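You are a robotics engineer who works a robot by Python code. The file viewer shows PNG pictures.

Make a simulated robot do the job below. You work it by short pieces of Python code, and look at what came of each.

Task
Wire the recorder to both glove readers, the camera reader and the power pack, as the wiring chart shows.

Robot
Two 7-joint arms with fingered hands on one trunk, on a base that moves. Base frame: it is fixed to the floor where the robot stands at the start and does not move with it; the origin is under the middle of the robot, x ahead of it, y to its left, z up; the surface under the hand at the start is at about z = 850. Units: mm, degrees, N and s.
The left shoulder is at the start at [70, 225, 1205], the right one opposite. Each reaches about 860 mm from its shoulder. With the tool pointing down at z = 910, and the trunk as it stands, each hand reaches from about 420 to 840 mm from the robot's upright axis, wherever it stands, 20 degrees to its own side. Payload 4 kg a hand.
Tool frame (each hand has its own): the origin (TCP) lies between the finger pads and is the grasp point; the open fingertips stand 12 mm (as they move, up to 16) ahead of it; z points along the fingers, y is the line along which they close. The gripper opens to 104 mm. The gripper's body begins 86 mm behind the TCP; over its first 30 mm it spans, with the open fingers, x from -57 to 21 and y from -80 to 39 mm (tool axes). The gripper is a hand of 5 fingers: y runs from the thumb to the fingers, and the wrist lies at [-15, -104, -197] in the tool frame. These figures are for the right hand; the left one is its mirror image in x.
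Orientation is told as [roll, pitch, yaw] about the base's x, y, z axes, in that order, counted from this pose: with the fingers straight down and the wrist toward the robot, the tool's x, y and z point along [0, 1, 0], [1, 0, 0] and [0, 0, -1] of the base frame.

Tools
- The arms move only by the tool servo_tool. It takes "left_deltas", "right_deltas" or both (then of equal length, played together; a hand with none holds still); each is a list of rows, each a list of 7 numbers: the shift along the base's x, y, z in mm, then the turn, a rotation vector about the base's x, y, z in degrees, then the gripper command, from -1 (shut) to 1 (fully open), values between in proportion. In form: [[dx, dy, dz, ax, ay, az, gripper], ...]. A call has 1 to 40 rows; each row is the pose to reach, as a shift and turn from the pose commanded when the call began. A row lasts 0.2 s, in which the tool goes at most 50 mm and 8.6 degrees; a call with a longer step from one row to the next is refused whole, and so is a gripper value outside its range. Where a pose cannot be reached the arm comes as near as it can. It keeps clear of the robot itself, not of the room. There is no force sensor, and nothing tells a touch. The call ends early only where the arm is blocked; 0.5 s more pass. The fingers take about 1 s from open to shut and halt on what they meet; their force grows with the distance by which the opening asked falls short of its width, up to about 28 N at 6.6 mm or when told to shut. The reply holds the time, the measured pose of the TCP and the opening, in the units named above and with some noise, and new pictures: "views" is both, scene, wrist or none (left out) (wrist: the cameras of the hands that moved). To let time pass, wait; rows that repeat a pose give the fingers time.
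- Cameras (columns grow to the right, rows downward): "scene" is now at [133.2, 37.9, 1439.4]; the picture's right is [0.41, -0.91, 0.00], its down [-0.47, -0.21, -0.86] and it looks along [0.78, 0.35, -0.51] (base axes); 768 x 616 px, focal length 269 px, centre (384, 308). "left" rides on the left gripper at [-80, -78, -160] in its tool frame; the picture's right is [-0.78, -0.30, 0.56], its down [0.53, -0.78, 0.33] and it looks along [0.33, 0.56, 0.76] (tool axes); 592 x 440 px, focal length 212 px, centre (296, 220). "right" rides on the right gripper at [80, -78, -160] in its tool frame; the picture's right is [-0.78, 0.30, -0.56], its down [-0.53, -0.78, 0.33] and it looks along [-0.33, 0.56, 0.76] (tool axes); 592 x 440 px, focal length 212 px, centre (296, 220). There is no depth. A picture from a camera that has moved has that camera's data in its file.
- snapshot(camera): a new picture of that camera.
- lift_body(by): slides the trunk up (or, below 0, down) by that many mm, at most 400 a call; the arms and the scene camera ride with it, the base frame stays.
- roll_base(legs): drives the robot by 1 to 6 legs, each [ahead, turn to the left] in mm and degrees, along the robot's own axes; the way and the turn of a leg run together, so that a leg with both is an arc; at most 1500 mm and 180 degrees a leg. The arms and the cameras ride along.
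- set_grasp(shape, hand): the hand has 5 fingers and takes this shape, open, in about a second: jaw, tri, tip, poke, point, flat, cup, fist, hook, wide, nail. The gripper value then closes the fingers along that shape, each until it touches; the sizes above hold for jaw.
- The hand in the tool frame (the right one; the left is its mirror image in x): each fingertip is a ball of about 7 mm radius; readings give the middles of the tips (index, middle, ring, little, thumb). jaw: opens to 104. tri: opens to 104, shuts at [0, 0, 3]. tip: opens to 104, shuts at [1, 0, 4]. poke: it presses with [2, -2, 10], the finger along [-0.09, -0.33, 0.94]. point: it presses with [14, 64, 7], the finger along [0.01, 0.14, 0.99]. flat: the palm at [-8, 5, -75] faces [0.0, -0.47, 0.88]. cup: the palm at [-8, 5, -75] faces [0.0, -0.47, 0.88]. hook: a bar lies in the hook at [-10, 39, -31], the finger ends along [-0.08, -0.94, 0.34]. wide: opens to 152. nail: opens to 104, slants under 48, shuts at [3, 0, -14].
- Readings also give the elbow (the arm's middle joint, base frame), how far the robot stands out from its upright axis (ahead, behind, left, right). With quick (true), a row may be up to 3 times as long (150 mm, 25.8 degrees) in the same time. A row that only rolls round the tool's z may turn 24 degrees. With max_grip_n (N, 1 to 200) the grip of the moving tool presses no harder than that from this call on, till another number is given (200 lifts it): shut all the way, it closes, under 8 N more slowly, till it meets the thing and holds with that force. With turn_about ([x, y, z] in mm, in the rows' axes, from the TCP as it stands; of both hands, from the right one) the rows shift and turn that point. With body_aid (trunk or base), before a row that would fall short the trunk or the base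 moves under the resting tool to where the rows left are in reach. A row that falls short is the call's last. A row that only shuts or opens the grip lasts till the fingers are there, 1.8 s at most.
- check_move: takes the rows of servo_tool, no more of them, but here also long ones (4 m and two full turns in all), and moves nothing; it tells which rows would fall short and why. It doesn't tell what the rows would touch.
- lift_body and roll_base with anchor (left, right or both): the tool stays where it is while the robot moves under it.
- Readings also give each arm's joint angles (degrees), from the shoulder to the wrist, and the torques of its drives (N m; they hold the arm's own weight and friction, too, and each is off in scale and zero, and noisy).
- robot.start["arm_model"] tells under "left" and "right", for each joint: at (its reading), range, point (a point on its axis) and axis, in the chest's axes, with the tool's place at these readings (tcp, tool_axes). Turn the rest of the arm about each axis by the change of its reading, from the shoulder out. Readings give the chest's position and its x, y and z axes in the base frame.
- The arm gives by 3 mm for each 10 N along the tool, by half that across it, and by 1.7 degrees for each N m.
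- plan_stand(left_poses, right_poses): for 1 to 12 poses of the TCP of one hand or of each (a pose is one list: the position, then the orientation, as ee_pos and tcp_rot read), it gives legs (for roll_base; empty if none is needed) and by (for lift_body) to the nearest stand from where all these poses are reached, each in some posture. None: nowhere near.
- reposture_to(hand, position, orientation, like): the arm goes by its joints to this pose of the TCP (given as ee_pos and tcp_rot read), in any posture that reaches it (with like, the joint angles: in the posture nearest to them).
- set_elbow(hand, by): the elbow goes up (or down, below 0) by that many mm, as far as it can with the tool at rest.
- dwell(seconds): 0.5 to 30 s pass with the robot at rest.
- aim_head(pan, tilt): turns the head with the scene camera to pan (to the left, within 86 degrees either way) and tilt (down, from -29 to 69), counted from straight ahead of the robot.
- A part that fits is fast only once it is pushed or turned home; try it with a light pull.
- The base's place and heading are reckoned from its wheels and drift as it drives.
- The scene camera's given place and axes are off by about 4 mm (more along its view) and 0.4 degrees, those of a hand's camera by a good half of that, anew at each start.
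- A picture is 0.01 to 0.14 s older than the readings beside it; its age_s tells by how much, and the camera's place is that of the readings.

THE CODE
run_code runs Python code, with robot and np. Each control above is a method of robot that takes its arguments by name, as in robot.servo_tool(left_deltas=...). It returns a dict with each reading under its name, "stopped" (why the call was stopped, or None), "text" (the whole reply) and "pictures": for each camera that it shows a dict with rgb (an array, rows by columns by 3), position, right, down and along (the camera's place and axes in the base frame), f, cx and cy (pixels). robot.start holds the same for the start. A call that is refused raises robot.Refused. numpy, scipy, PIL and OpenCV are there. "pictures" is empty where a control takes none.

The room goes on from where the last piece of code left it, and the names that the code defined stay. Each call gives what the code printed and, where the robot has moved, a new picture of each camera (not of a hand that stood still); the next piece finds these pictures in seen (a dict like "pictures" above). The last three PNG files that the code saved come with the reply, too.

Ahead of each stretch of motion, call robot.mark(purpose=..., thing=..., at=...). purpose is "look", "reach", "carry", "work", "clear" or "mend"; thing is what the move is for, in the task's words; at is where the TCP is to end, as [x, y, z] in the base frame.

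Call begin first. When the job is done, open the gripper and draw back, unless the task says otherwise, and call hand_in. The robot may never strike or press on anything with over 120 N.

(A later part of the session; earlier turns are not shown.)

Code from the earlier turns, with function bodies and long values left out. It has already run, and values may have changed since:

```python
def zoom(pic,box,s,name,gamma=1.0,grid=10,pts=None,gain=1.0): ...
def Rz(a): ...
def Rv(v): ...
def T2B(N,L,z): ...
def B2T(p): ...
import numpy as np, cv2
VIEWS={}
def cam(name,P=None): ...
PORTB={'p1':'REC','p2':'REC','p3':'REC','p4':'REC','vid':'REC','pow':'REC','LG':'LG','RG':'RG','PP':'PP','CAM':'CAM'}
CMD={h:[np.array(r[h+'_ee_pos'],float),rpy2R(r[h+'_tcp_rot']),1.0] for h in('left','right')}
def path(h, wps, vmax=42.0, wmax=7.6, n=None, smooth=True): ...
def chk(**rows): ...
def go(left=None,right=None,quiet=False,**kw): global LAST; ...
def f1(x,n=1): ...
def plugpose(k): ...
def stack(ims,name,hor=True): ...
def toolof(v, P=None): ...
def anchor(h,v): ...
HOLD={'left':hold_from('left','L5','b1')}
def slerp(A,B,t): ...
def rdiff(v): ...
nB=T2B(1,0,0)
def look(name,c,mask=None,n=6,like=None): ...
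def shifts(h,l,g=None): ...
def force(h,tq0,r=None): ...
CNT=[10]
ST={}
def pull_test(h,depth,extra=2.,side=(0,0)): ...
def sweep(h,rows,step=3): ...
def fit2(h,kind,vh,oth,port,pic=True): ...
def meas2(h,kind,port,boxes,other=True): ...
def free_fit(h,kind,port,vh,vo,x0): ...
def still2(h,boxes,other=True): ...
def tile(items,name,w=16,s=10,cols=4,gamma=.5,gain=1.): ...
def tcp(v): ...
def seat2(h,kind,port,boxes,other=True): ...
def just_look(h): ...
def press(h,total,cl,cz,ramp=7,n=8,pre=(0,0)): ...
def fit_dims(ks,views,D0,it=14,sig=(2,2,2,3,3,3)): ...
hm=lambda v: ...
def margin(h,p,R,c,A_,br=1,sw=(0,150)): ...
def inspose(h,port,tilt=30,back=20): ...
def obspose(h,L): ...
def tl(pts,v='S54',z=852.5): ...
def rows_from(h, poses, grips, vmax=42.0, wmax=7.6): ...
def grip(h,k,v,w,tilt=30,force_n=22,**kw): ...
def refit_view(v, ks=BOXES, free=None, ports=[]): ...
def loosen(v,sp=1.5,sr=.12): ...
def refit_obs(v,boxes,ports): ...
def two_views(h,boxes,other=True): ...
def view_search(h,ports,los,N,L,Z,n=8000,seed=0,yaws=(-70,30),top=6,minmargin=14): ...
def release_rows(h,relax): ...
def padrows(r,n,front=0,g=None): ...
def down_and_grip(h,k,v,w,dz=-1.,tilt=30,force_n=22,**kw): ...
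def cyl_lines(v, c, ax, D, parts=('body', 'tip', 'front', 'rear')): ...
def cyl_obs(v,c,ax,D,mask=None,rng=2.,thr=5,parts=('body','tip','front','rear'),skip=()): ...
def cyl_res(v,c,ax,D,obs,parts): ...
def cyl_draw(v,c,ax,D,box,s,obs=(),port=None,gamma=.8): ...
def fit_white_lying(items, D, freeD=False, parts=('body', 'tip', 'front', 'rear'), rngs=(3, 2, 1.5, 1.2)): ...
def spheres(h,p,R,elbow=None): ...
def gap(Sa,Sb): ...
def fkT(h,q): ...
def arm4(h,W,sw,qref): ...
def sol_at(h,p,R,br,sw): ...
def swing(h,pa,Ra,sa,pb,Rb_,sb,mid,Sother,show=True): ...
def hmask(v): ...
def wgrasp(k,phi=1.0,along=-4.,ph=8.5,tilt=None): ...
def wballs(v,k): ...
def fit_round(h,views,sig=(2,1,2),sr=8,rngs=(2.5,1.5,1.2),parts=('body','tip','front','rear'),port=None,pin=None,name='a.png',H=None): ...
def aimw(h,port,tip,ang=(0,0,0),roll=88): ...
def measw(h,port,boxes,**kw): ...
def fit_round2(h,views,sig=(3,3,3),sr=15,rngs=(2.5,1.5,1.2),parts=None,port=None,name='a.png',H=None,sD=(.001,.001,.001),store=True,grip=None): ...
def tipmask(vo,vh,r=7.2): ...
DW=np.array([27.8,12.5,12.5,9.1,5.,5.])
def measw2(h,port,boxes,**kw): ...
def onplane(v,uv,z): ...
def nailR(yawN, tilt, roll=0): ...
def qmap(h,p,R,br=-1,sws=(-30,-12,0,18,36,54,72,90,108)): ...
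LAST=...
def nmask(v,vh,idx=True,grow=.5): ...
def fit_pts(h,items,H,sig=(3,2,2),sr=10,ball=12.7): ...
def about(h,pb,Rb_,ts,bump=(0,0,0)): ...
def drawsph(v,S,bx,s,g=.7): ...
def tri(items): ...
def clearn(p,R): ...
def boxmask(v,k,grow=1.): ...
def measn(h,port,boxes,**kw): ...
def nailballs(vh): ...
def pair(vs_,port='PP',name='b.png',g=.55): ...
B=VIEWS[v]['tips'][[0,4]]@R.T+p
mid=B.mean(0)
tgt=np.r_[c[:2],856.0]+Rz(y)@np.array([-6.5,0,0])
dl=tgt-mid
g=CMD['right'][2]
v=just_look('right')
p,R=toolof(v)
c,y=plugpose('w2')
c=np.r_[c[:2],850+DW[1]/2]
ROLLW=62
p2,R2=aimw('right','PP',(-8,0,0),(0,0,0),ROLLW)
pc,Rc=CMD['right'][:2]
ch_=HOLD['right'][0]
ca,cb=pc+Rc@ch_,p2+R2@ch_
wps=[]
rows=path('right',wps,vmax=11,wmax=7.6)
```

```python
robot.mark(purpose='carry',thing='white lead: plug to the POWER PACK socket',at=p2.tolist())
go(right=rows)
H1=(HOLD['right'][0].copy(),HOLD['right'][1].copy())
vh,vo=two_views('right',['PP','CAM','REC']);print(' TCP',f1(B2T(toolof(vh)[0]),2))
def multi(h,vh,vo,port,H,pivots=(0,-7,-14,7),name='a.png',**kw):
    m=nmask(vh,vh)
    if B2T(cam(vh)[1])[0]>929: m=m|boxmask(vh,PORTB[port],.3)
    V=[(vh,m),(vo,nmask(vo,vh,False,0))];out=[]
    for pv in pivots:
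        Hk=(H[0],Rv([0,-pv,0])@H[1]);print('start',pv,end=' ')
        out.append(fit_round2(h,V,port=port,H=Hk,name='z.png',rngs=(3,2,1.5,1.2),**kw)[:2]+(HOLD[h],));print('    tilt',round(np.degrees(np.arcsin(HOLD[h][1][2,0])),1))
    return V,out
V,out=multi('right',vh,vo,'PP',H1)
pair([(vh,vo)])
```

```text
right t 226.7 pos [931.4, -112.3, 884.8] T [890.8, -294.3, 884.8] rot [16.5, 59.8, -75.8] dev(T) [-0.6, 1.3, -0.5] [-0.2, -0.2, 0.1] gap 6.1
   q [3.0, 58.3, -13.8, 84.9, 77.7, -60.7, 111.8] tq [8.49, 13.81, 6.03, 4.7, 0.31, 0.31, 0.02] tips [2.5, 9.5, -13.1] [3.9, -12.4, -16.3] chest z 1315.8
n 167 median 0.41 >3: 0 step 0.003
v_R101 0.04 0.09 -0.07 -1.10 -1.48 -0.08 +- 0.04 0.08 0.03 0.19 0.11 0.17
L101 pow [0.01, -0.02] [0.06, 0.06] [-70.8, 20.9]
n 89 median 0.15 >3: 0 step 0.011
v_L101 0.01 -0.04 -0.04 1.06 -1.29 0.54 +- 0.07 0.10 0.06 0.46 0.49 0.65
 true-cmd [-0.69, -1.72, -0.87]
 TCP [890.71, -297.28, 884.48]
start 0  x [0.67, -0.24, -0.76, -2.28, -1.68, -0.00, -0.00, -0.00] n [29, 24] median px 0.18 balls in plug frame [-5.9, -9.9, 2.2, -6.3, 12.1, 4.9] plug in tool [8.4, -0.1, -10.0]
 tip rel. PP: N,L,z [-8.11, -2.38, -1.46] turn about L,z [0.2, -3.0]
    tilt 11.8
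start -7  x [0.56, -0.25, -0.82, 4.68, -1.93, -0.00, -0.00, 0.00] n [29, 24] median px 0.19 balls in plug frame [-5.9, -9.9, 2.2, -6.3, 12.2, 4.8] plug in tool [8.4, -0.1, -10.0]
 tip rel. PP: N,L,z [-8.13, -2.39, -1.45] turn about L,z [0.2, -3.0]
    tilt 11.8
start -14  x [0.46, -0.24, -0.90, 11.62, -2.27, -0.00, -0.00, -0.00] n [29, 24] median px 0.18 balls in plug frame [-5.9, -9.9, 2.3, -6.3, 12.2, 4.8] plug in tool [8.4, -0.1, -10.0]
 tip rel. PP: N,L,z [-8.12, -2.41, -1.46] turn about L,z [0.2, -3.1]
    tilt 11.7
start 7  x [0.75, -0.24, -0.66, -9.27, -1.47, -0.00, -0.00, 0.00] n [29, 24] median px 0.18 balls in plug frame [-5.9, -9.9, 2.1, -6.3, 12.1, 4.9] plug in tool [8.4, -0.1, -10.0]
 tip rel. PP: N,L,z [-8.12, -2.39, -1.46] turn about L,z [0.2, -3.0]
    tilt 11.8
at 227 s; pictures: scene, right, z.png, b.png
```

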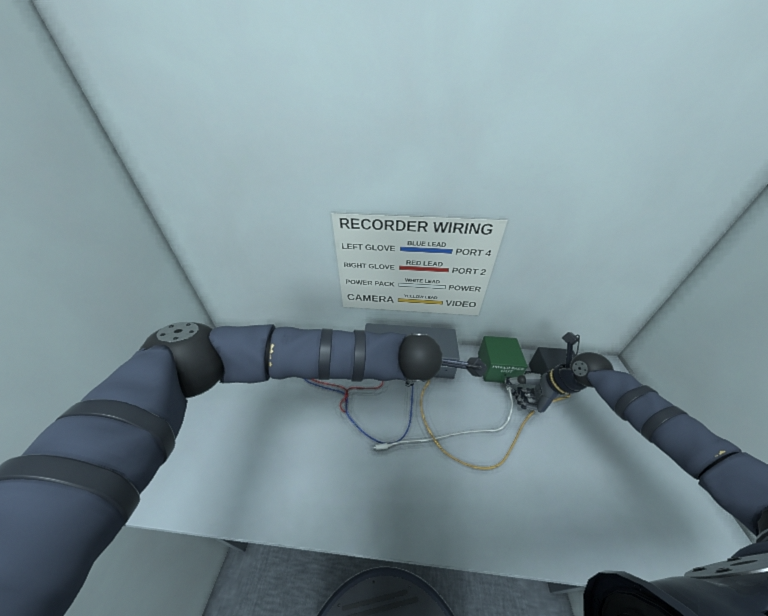

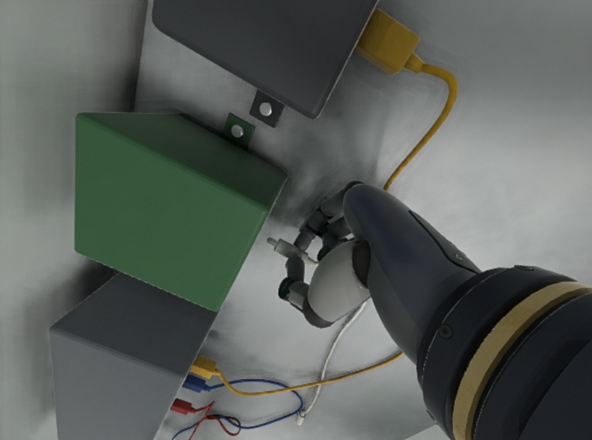

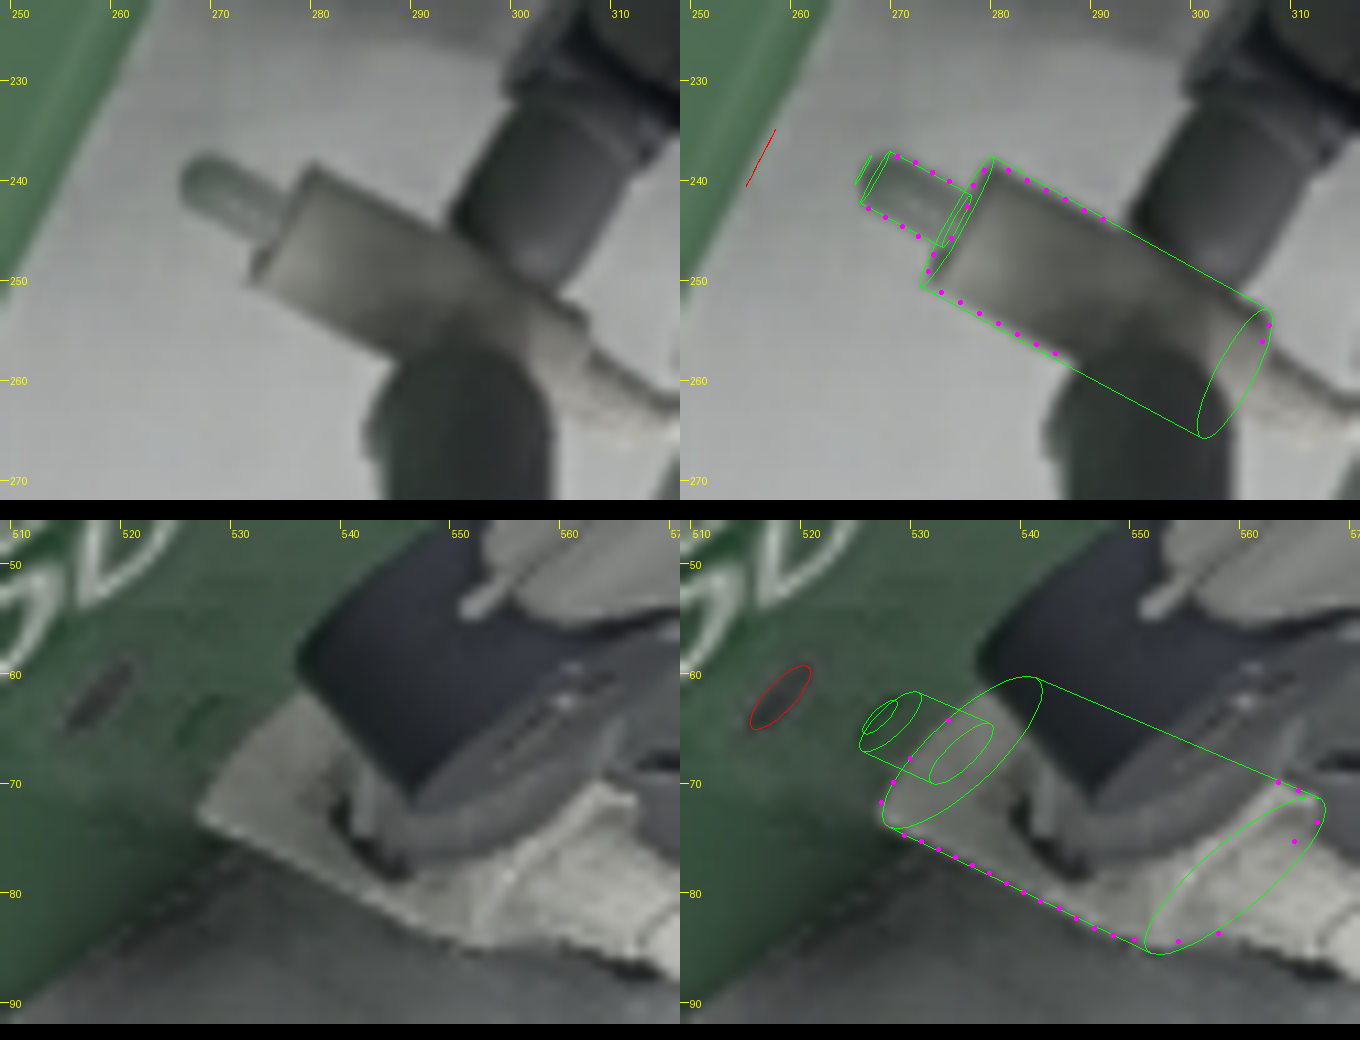

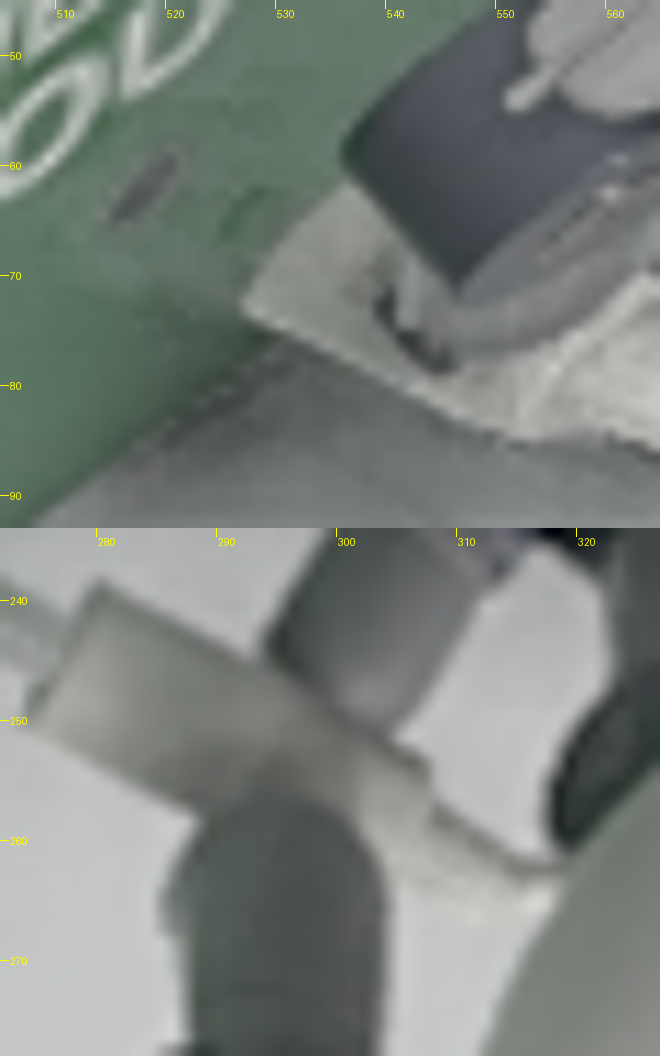

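```python
anchor('right',vh)
p2,R2=aimw('right','PP',(-1.3,0,0),(0,0,.5),ROLLW)
rows=path('right',[(p2,R2,None)],vmax=4,wmax=3,n=3);print(len(rows))
robot.mark(purpose='carry',thing='white lead: plug to the POWER PACK socket',at=p2.tolist())
go(right=rows)
vh,vo,d,a=measn('right','PP',['PP','CAM','REC'],rngs=(2,1.5,1.2),sig=(1,1,1),sr=3)
```

```text
anchor shift [-0.69, -1.72, -0.87] [-0.14, -0.23, -0.21]
3
right t 227.6 pos [938.9, -109.8, 884.8] T [898.6, -293.3, 884.8] rot [16.6, 60.2, -72.2] dev(T) [1.7, 3.3, -1.1] [-0.0, 0.2, 0.3] gap 6.1
   q [6.6, 57.2, -14.9, 81.4, 79.3, -63.3, 106.0] tq [8.84, 13.41, 6.18, 4.46, 0.49, 0.38, -0.07] tips [2.5, 9.5, -13.1] [3.4, -12.1, -15.8] chest z 1315.8
n 139 median 0.46 >3: 1 step 0.0
v_R102 0.04 0.01 -0.09 -0.52 -2.56 -1.00 +- 0.03 0.08 0.02 0.19 0.08 0.14
L102 pow [0.02, -0.04] [0.07, 0.06] [-64.5, 17.7]
n 88 median 0.15 >3: 1 step 0.009
v_L102 -0.01 -0.02 -0.02 1.21 -1.28 0.55 +- 0.07 0.10 0.06 0.48 0.49 0.66
 true-cmd [0.49, 0.61, 0.07]
 TCP [897.40, -296.01, 885.99]
 x [-0.44, 0.44, -0.63, -0.36, 2.30, -0.00, -0.00, -0.00] n [24, 25] median px 0.13 balls in plug frame [-5.9, -10.1, 2.8, -5.8, 11.6, 5.0] plug in tool [7.9, -0.6, -9.5]
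 tip rel. PP: N,L,z [-1.25, 1.70, 0.94] turn about L,z [-2.0, 1.3]
at 228 s; pictures: scene, right, a.png
```

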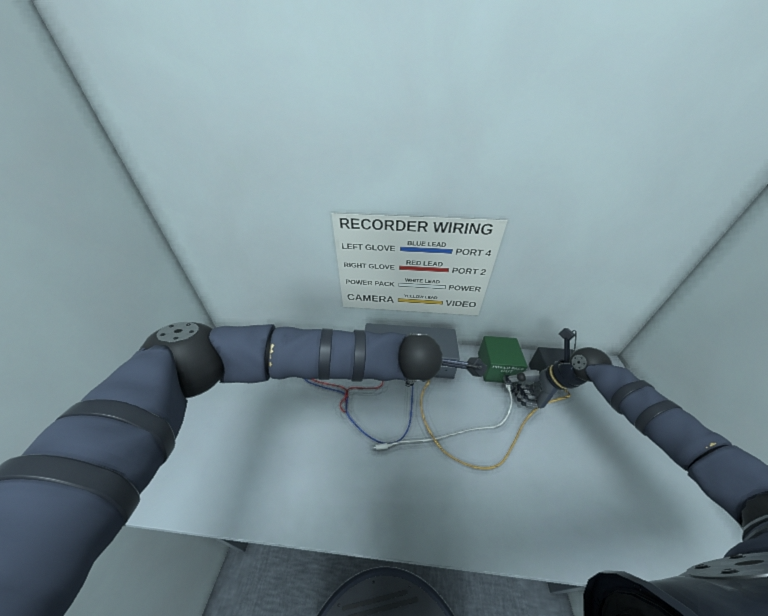

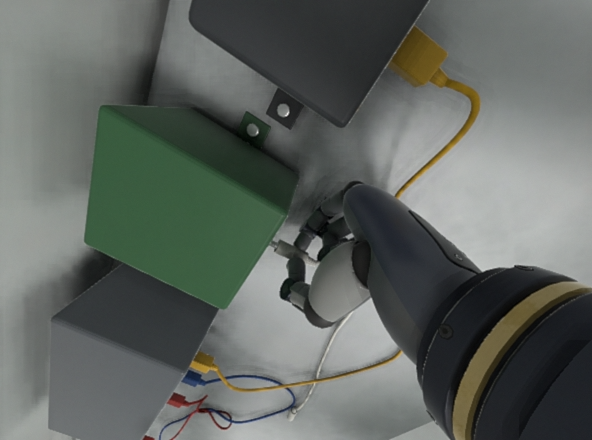

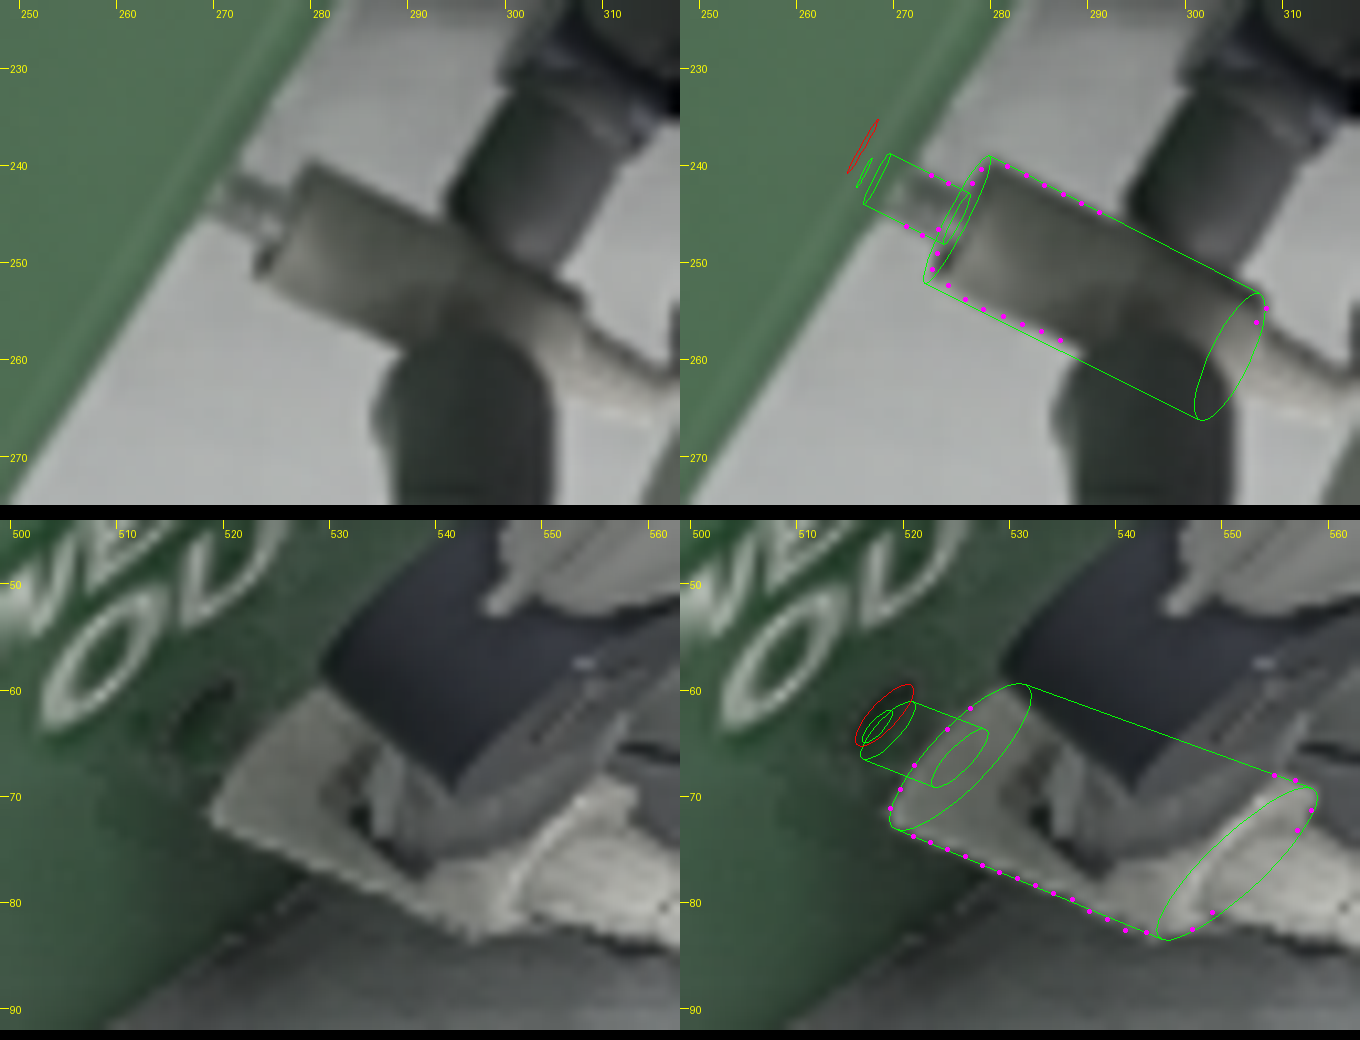

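```python
anchor('right',vh)
cl,cz=-d[1],-d[2]
ST['tq0']=np.array(LAST['right_joint torques']);ST['p0']=CMD['right'][0]+T2B(-d[0],cl,cz)
robot.mark(purpose='work',thing='white lead: press the plug into the POWER PACK socket',at=(ST['p0']+9*nB).tolist())
go(right=shifts('right',[(0,cl,cz),(.9,cl,cz),(2.3,cl,cz),(3.7,cl,cz+.1)]));print(' force',f1(force('right',ST['tq0'])[0]))
vh,vo,d,a=measn('right','PP',['PP','CAM','REC'],rngs=(2,1.5,1.2),sig=(1.5,1,1),sr=3)
```

```text
anchor shift [0.49, 0.61, 0.07] [0.04, 0.18, 0.05]
right t 229.0 pos [942.4, -111.1, 884.8] T [901.8, -295.3, 884.8] rot [16.6, 60.3, -72.2] dev(T) [0.7, 2.4, -0.3] [0.0, 0.0, 0.2] gap 6.0
   q [7.4, 56.8, -15.2, 80.3, 79.3, -63.6, 105.4] tq [9.82, 14.03, 7.28, 5.07, 0.5, 1.02, 0.05] tips [2.5, 9.5, -13.1] [1.8, -12.0, -16.0] chest z 1315.8
 force [2.7, 0.3, 0.9]
n 133 median 0.44 >3: 1 step 0.0
v_R103 0.08 -0.02 -0.04 -0.32 -2.24 1.49 +- 0.03 0.08 0.02 0.19 0.08 0.14
L103 pow [0.05, -0.04] [0.06, 0.06] [-69.0, 21.1]
n 86 median 0.15 >3: 0 step 0.005
v_L103 -0.02 -0.01 -0.03 0.99 -1.21 0.86 +- 0.07 0.10 0.06 0.46 0.50 0.65
 true-cmd [-0.50, -0.07, 0.37]
 TCP [900.60, -297.77, 885.51]
 x [-0.50, -0.52, 0.15, 1.15, -0.12, 0.00, -0.00, 0.00] n [17, 25] median px 0.21 balls in plug frame [-5.4, -9.6, 2.5, -7.0, 12.0, 4.6] plug in tool [7.4, -0.1, -9.7]
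 tip rel. PP: N,L,z [1.46, -0.10, -0.21] turn about L,z [-1.4, 2.2]
at 229 s; pictures: scene, right, a.png
```

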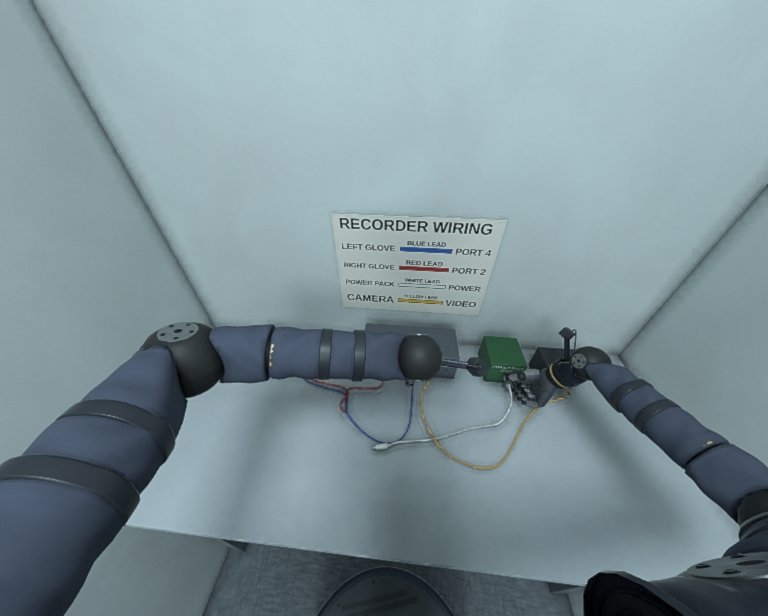

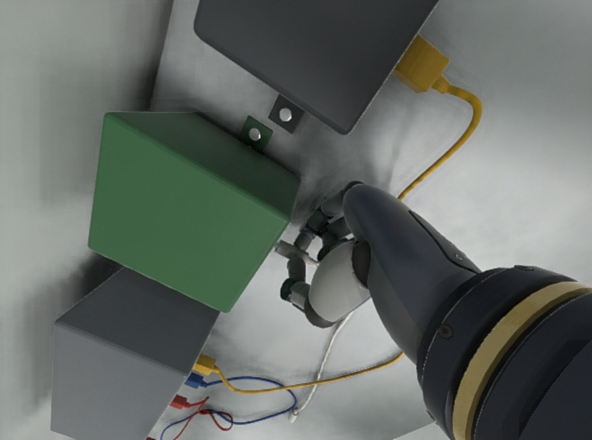

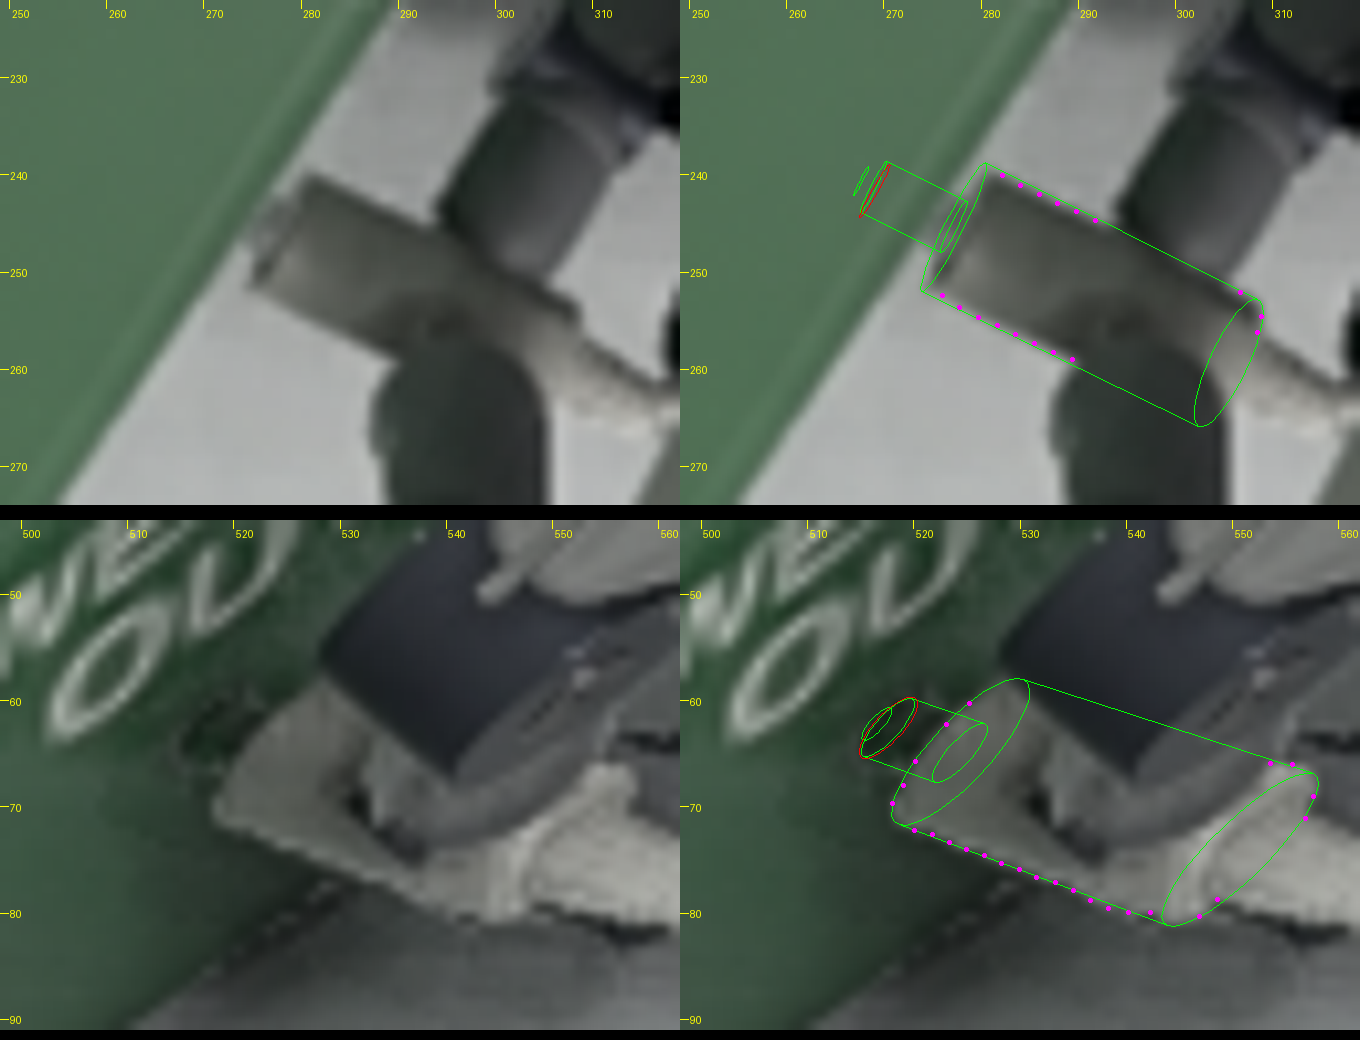

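```python
press('right',8,.1,.22,ramp=6,n=5)
vh,vo,d,a=measn('right','PP',['PP','CAM','REC'],rngs=(3,2,1.5,1.2),sig=(2.5,1,1),sr=3)
```

```text
right t 230.2 pos [946.8, -109.1, 884.9] T [906.5, -294.2, 884.9] rot [16.2, 60.2, -72.6] dev(T) [-2.6, 2.9, -1.6] [-0.1, 0.2, 0.2] gap 6.2
   q [8.9, 56.3, -15.7, 79.1, 79.0, -64.4, 105.0] tq [13.7, 13.96, 8.72, 4.68, 0.42, 2.17, 0.12] tips [3.0, 10.2, -13.9] [1.9, -10.9, -15.7] chest z 1314.2
 force [8.2, 0.6, 1.1]
n 126 median 0.45 >3: 3 step 0.0
v_R104 -0.04 0.01 0.05 0.23 -1.88 0.91 +- 0.03 0.08 0.02 0.19 0.08 0.13
L104 pow [0.05, 0.02] [0.06, 0.06] [-68.8, 18.6]
n 91 median 0.17 >3: 0 step 0.011
v_L104 0.05 -0.03 0.03 0.14 -0.30 1.07 +- 0.07 0.10 0.06 0.46 0.50 0.65
 true-cmd [-4.59, -0.99, -0.23]
 TCP [904.51, -298.10, 886.23]
 x [-0.66, -0.33, -0.04, 1.02, -0.77, 0.00, -0.00, 0.00] n [12, 25] median px 0.1 balls in plug frame [-4.3, -10.0, 3.4, -6.4, 11.1, 4.3] plug in tool [6.7, 0.2, -9.8]
 tip rel. PP: N,L,z [4.73, -0.36, -0.37] turn about L,z [0.0, 2.7]
at 230 s; pictures: scene, right, a.png
```

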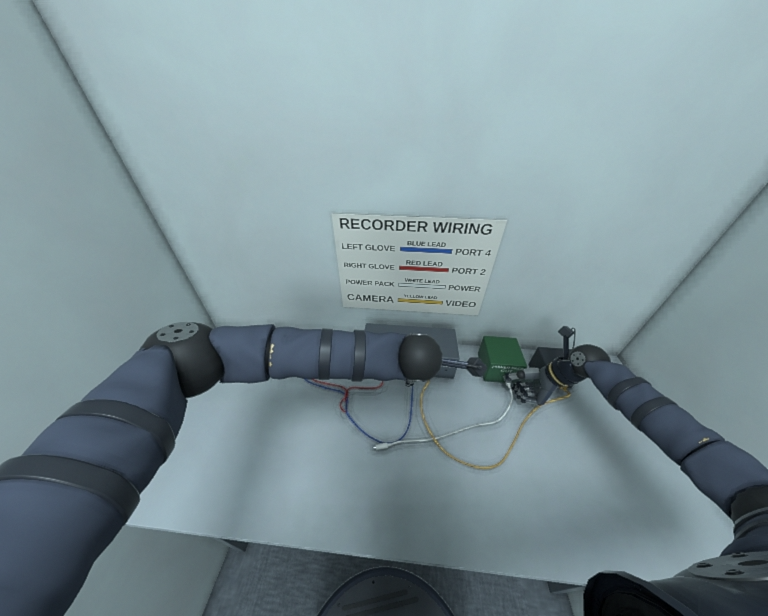

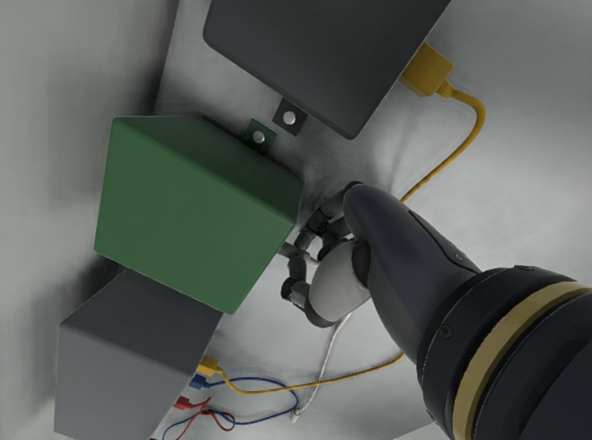

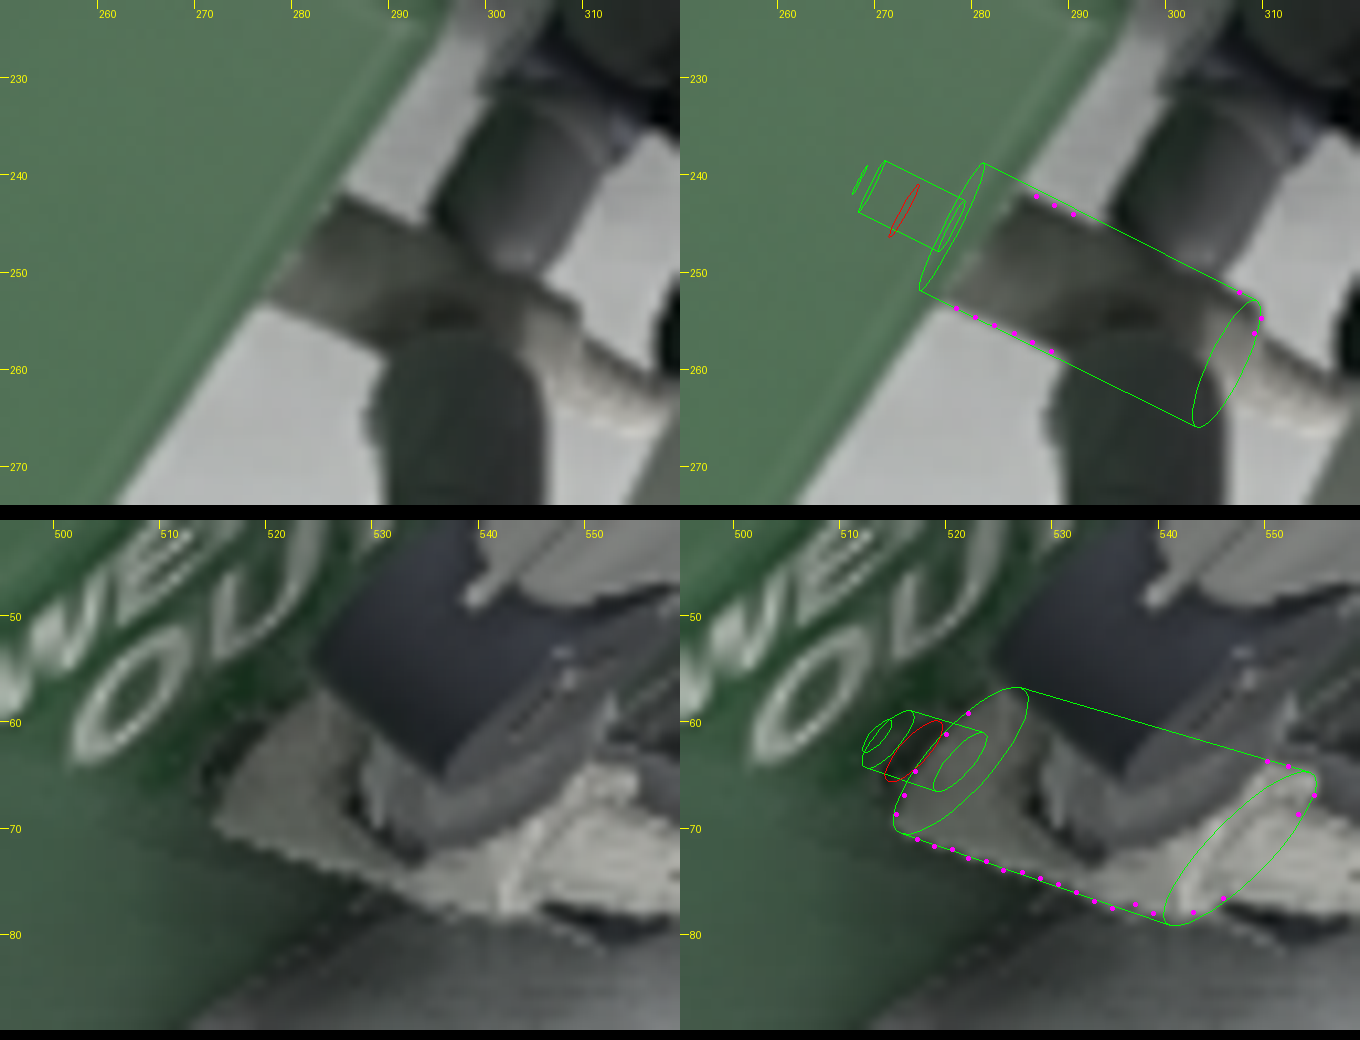

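```python
press('right',8.5,.16,.08,ramp=6,n=5)
vh,vo,d,a=measn('right','PP',['PP','CAM','REC'],rngs=(3,2,1.5,1.2),sig=(2.5,1,1),sr=3)
```

```text
right t 231.4 pos [950.6, -108.3, 885.4] T [910.4, -294.2, 885.4] rot [15.9, 60.2, -73.0] dev(T) [-7.2, 2.0, -1.5] [-0.1, 0.4, 0.0] gap 6.2
   q [10.9, 55.4, -16.4, 77.3, 78.6, -65.3, 104.5] tq [16.34, 14.36, 10.13, 4.84, 0.35, 3.27, 0.28] tips [3.0, 10.2, -13.9] [1.9, -10.9, -15.7] chest z 1314.3
 force [13.3, 0.9, 1.4]
n 112 median 0.5 >3: 1 step 0.0
v_R105 0.03 0.03 -0.01 -0.14 -1.73 1.99 +- 0.03 0.09 0.02 0.20 0.09 0.13
L105 pow [0.02, -0.04] [0.07, 0.06] [-61.7, 15.0]
n 88 median 0.15 >3: 1 step 0.006
v_L105 0.04 -0.03 0.03 0.23 -0.13 0.99 +- 0.07 0.10 0.06 0.47 0.50 0.65
 true-cmd [-7.43, -0.97, -0.94]
 TCP [910.17, -297.12, 886.01]
 x [-1.10, -0.24, 0.22, -1.71, -1.24, 0.00, 0.00, 0.00] n [6, 21] median px 0.1 balls in plug frame [-2.9, -9.8, 3.3, -5.4, 11.2, 4.2] plug in tool [5.7, 0.5, -10.3]
 tip rel. PP: N,L,z [9.34, -0.60, -0.89] turn about L,z [0.5, 0.6]
at 231 s; pictures: scene, right, a.png
```

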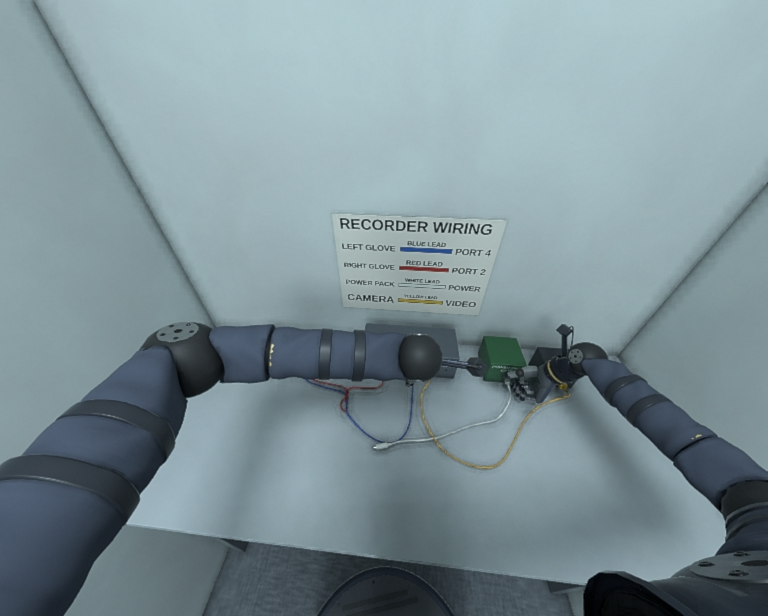

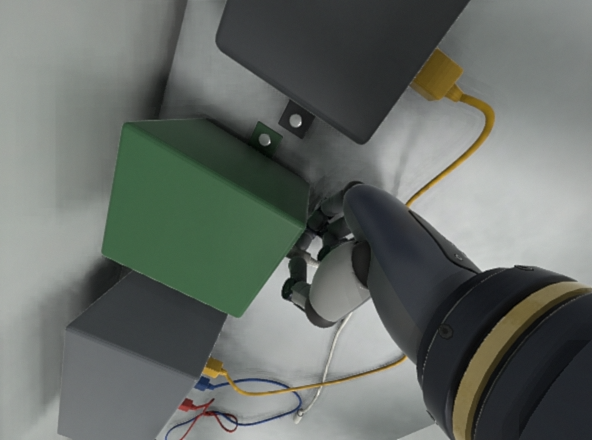

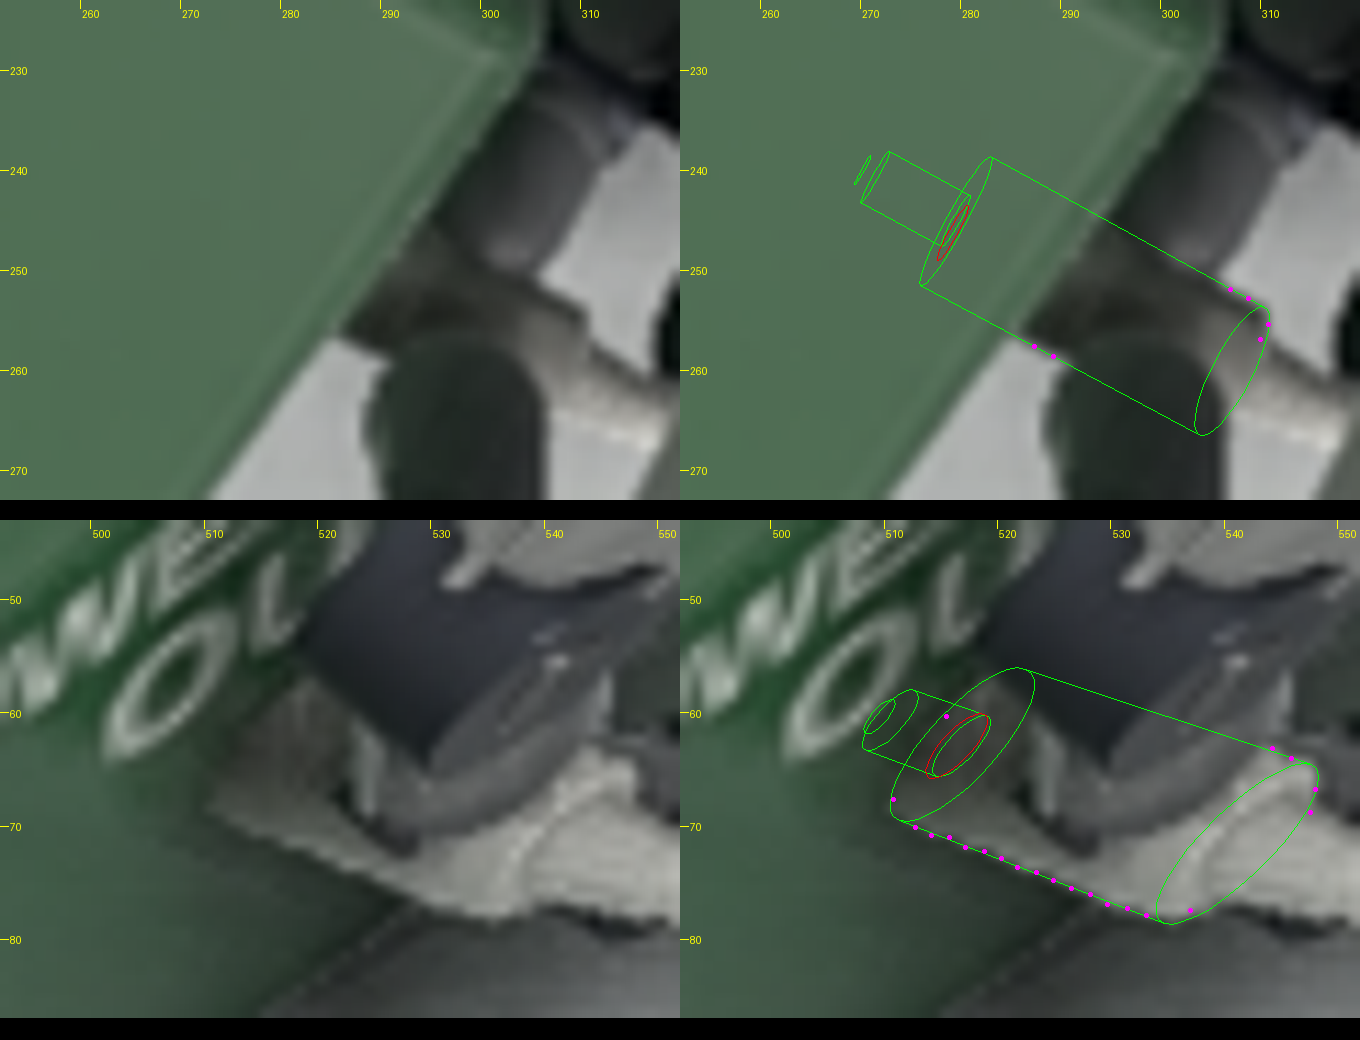

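```python
pull_test('right',9.8,1.5,(.3,.4));print(' force',f1(force('right',ST['tq0'])[0]))
vh,vo,d,a=measn('right','PP',['PP','CAM','REC'],rngs=(3,2,1.5,1.2),sig=(2.5,1,1),sr=3)
pair([('R105','L105'),(vh,vo)])
```

```text
right t 232.8 pos [948.9, -108.2, 886.7] T [908.8, -293.7, 886.7] rot [17.0, 60.4, -72.0] dev(T) [3.3, 3.7, 1.3] [0.1, -0.2, 0.1] gap 5.5
   q [8.7, 56.3, -15.3, 79.1, 79.1, -64.2, 104.8] tq [7.43, 14.39, 5.61, 4.37, 0.49, -0.15, -0.1] tips [4.2, 10.7, -12.9] [4.5, -11.8, -15.8] chest z 1315.2
 force [-2.9, -1.2, 1.0]
n 120 median 0.42 >3: 3 step 0.0
v_R106 -0.07 0.03 -0.02 -0.65 -2.78 0.12 +- 0.03 0.08 0.02 0.20 0.08 0.12
L106 pow [0.03, 0.00] [0.07, 0.06] [-66.3, 19.9]
n 87 median 0.15 >3: 1 step 0.01
v_L106 0.10 -0.00 -0.01 0.73 0.79 -0.59 +- 0.07 0.10 0.06 0.47 0.49 0.65
 true-cmd [2.09, -0.40, 1.05]
 TCP [907.54, -297.80, 886.49]
 x [1.32, 0.33, -0.64, 0.79, -2.10, 0.00, -0.00, 0.00] n [6, 23] median px 0.11 balls in plug frame [-2.5, -10.7, 3.2, -4.7, 11.8, 5.4] plug in tool [6.9, 0.2, -9.4]
 tip rel. PP: N,L,z [7.97, -0.63, -1.05] turn about L,z [2.1, 0.4]
at 233 s; pictures: scene, a.png, b.png
```

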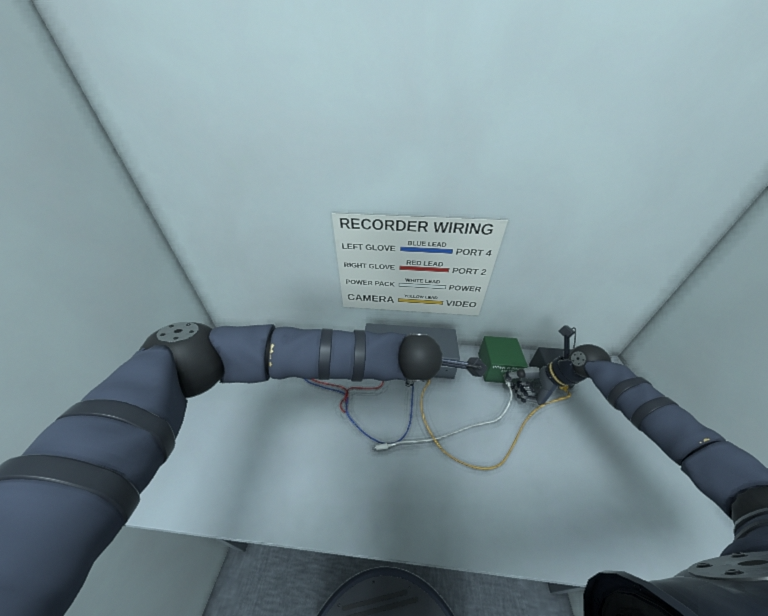

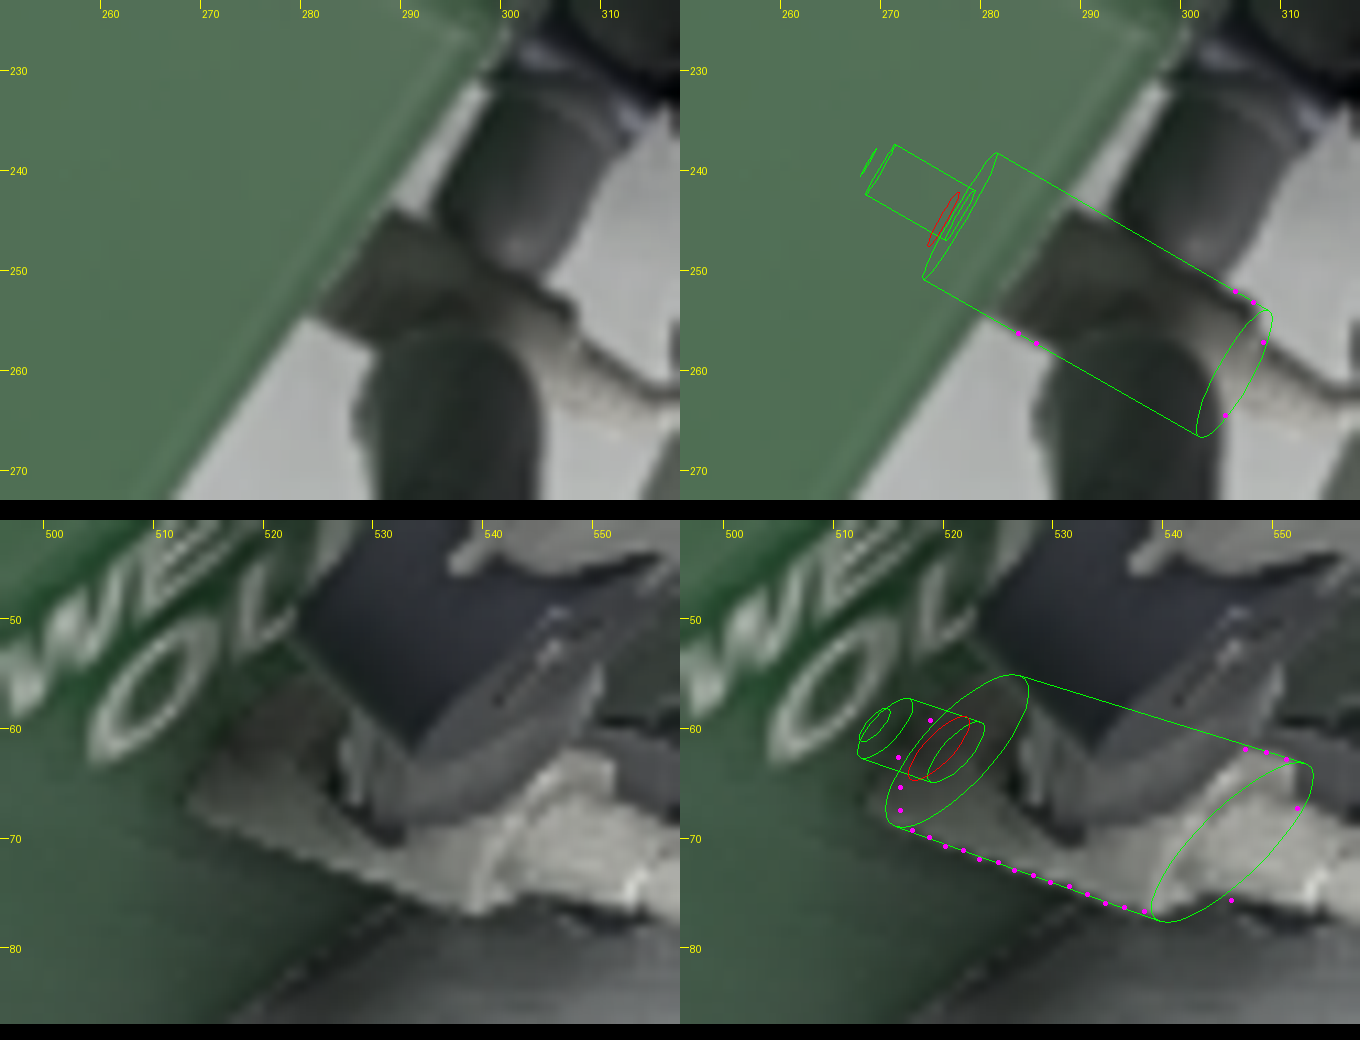

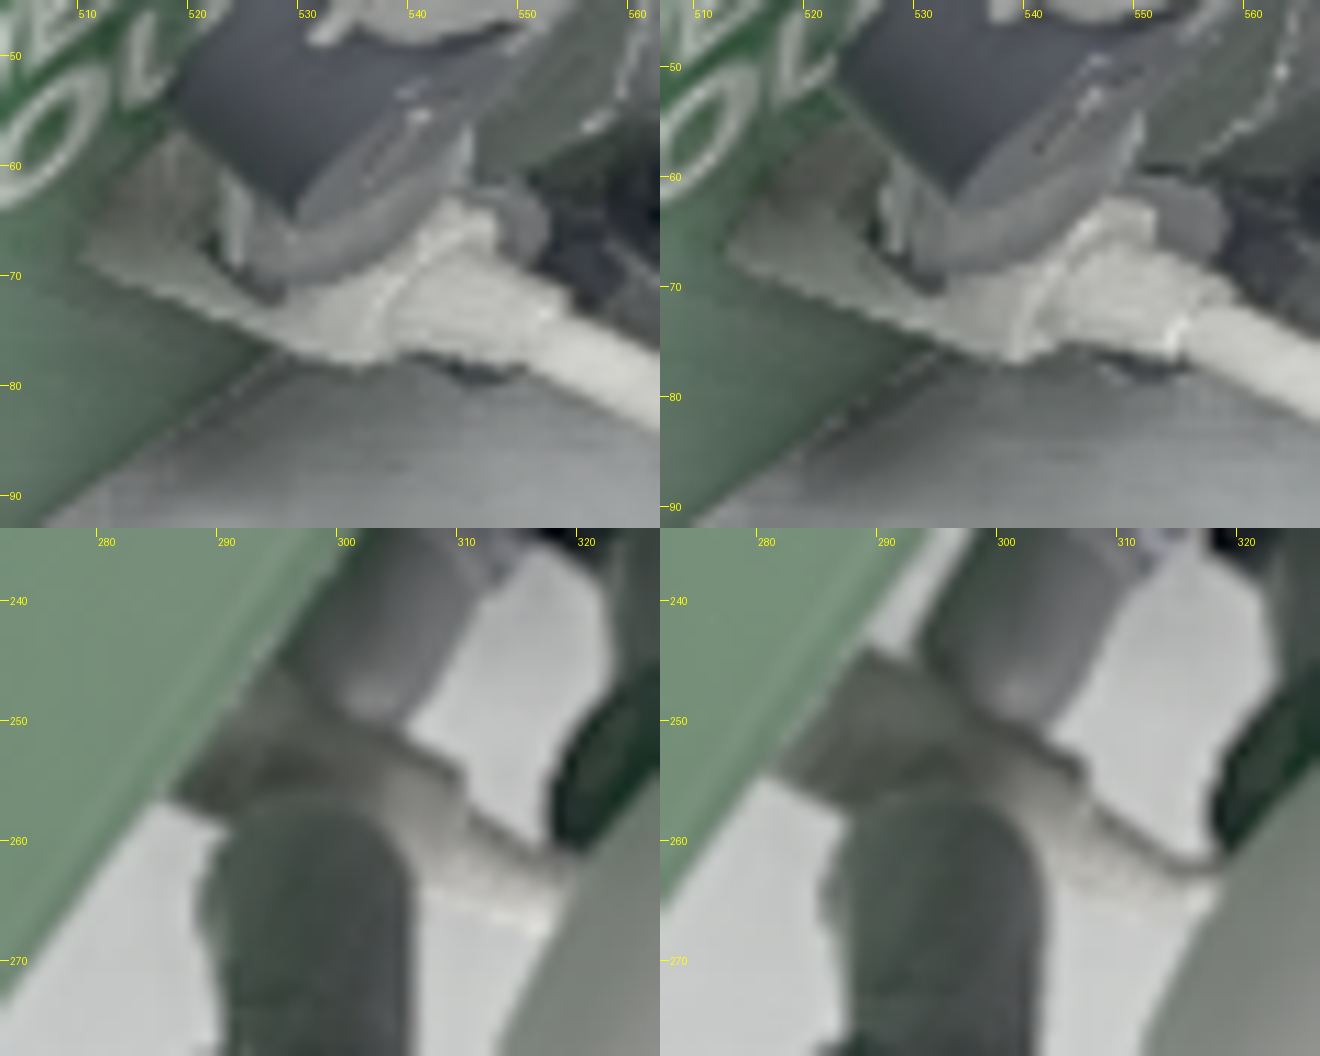

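```python
CNT[0]+=1;vs='S%d'%CNT[0];look(vs,'scene');VIEWS[vs]['mask']=None
zoom(VIEWS[vo]['pic'],np.array([335,335,415,395]),12,'b.png',.8)
zoom(VIEWS[vs]['pic'],np.array([330,380,560,480]),6,'c.png',.8);
```

```text
at 233 s; pictures: b.png, c.png
```

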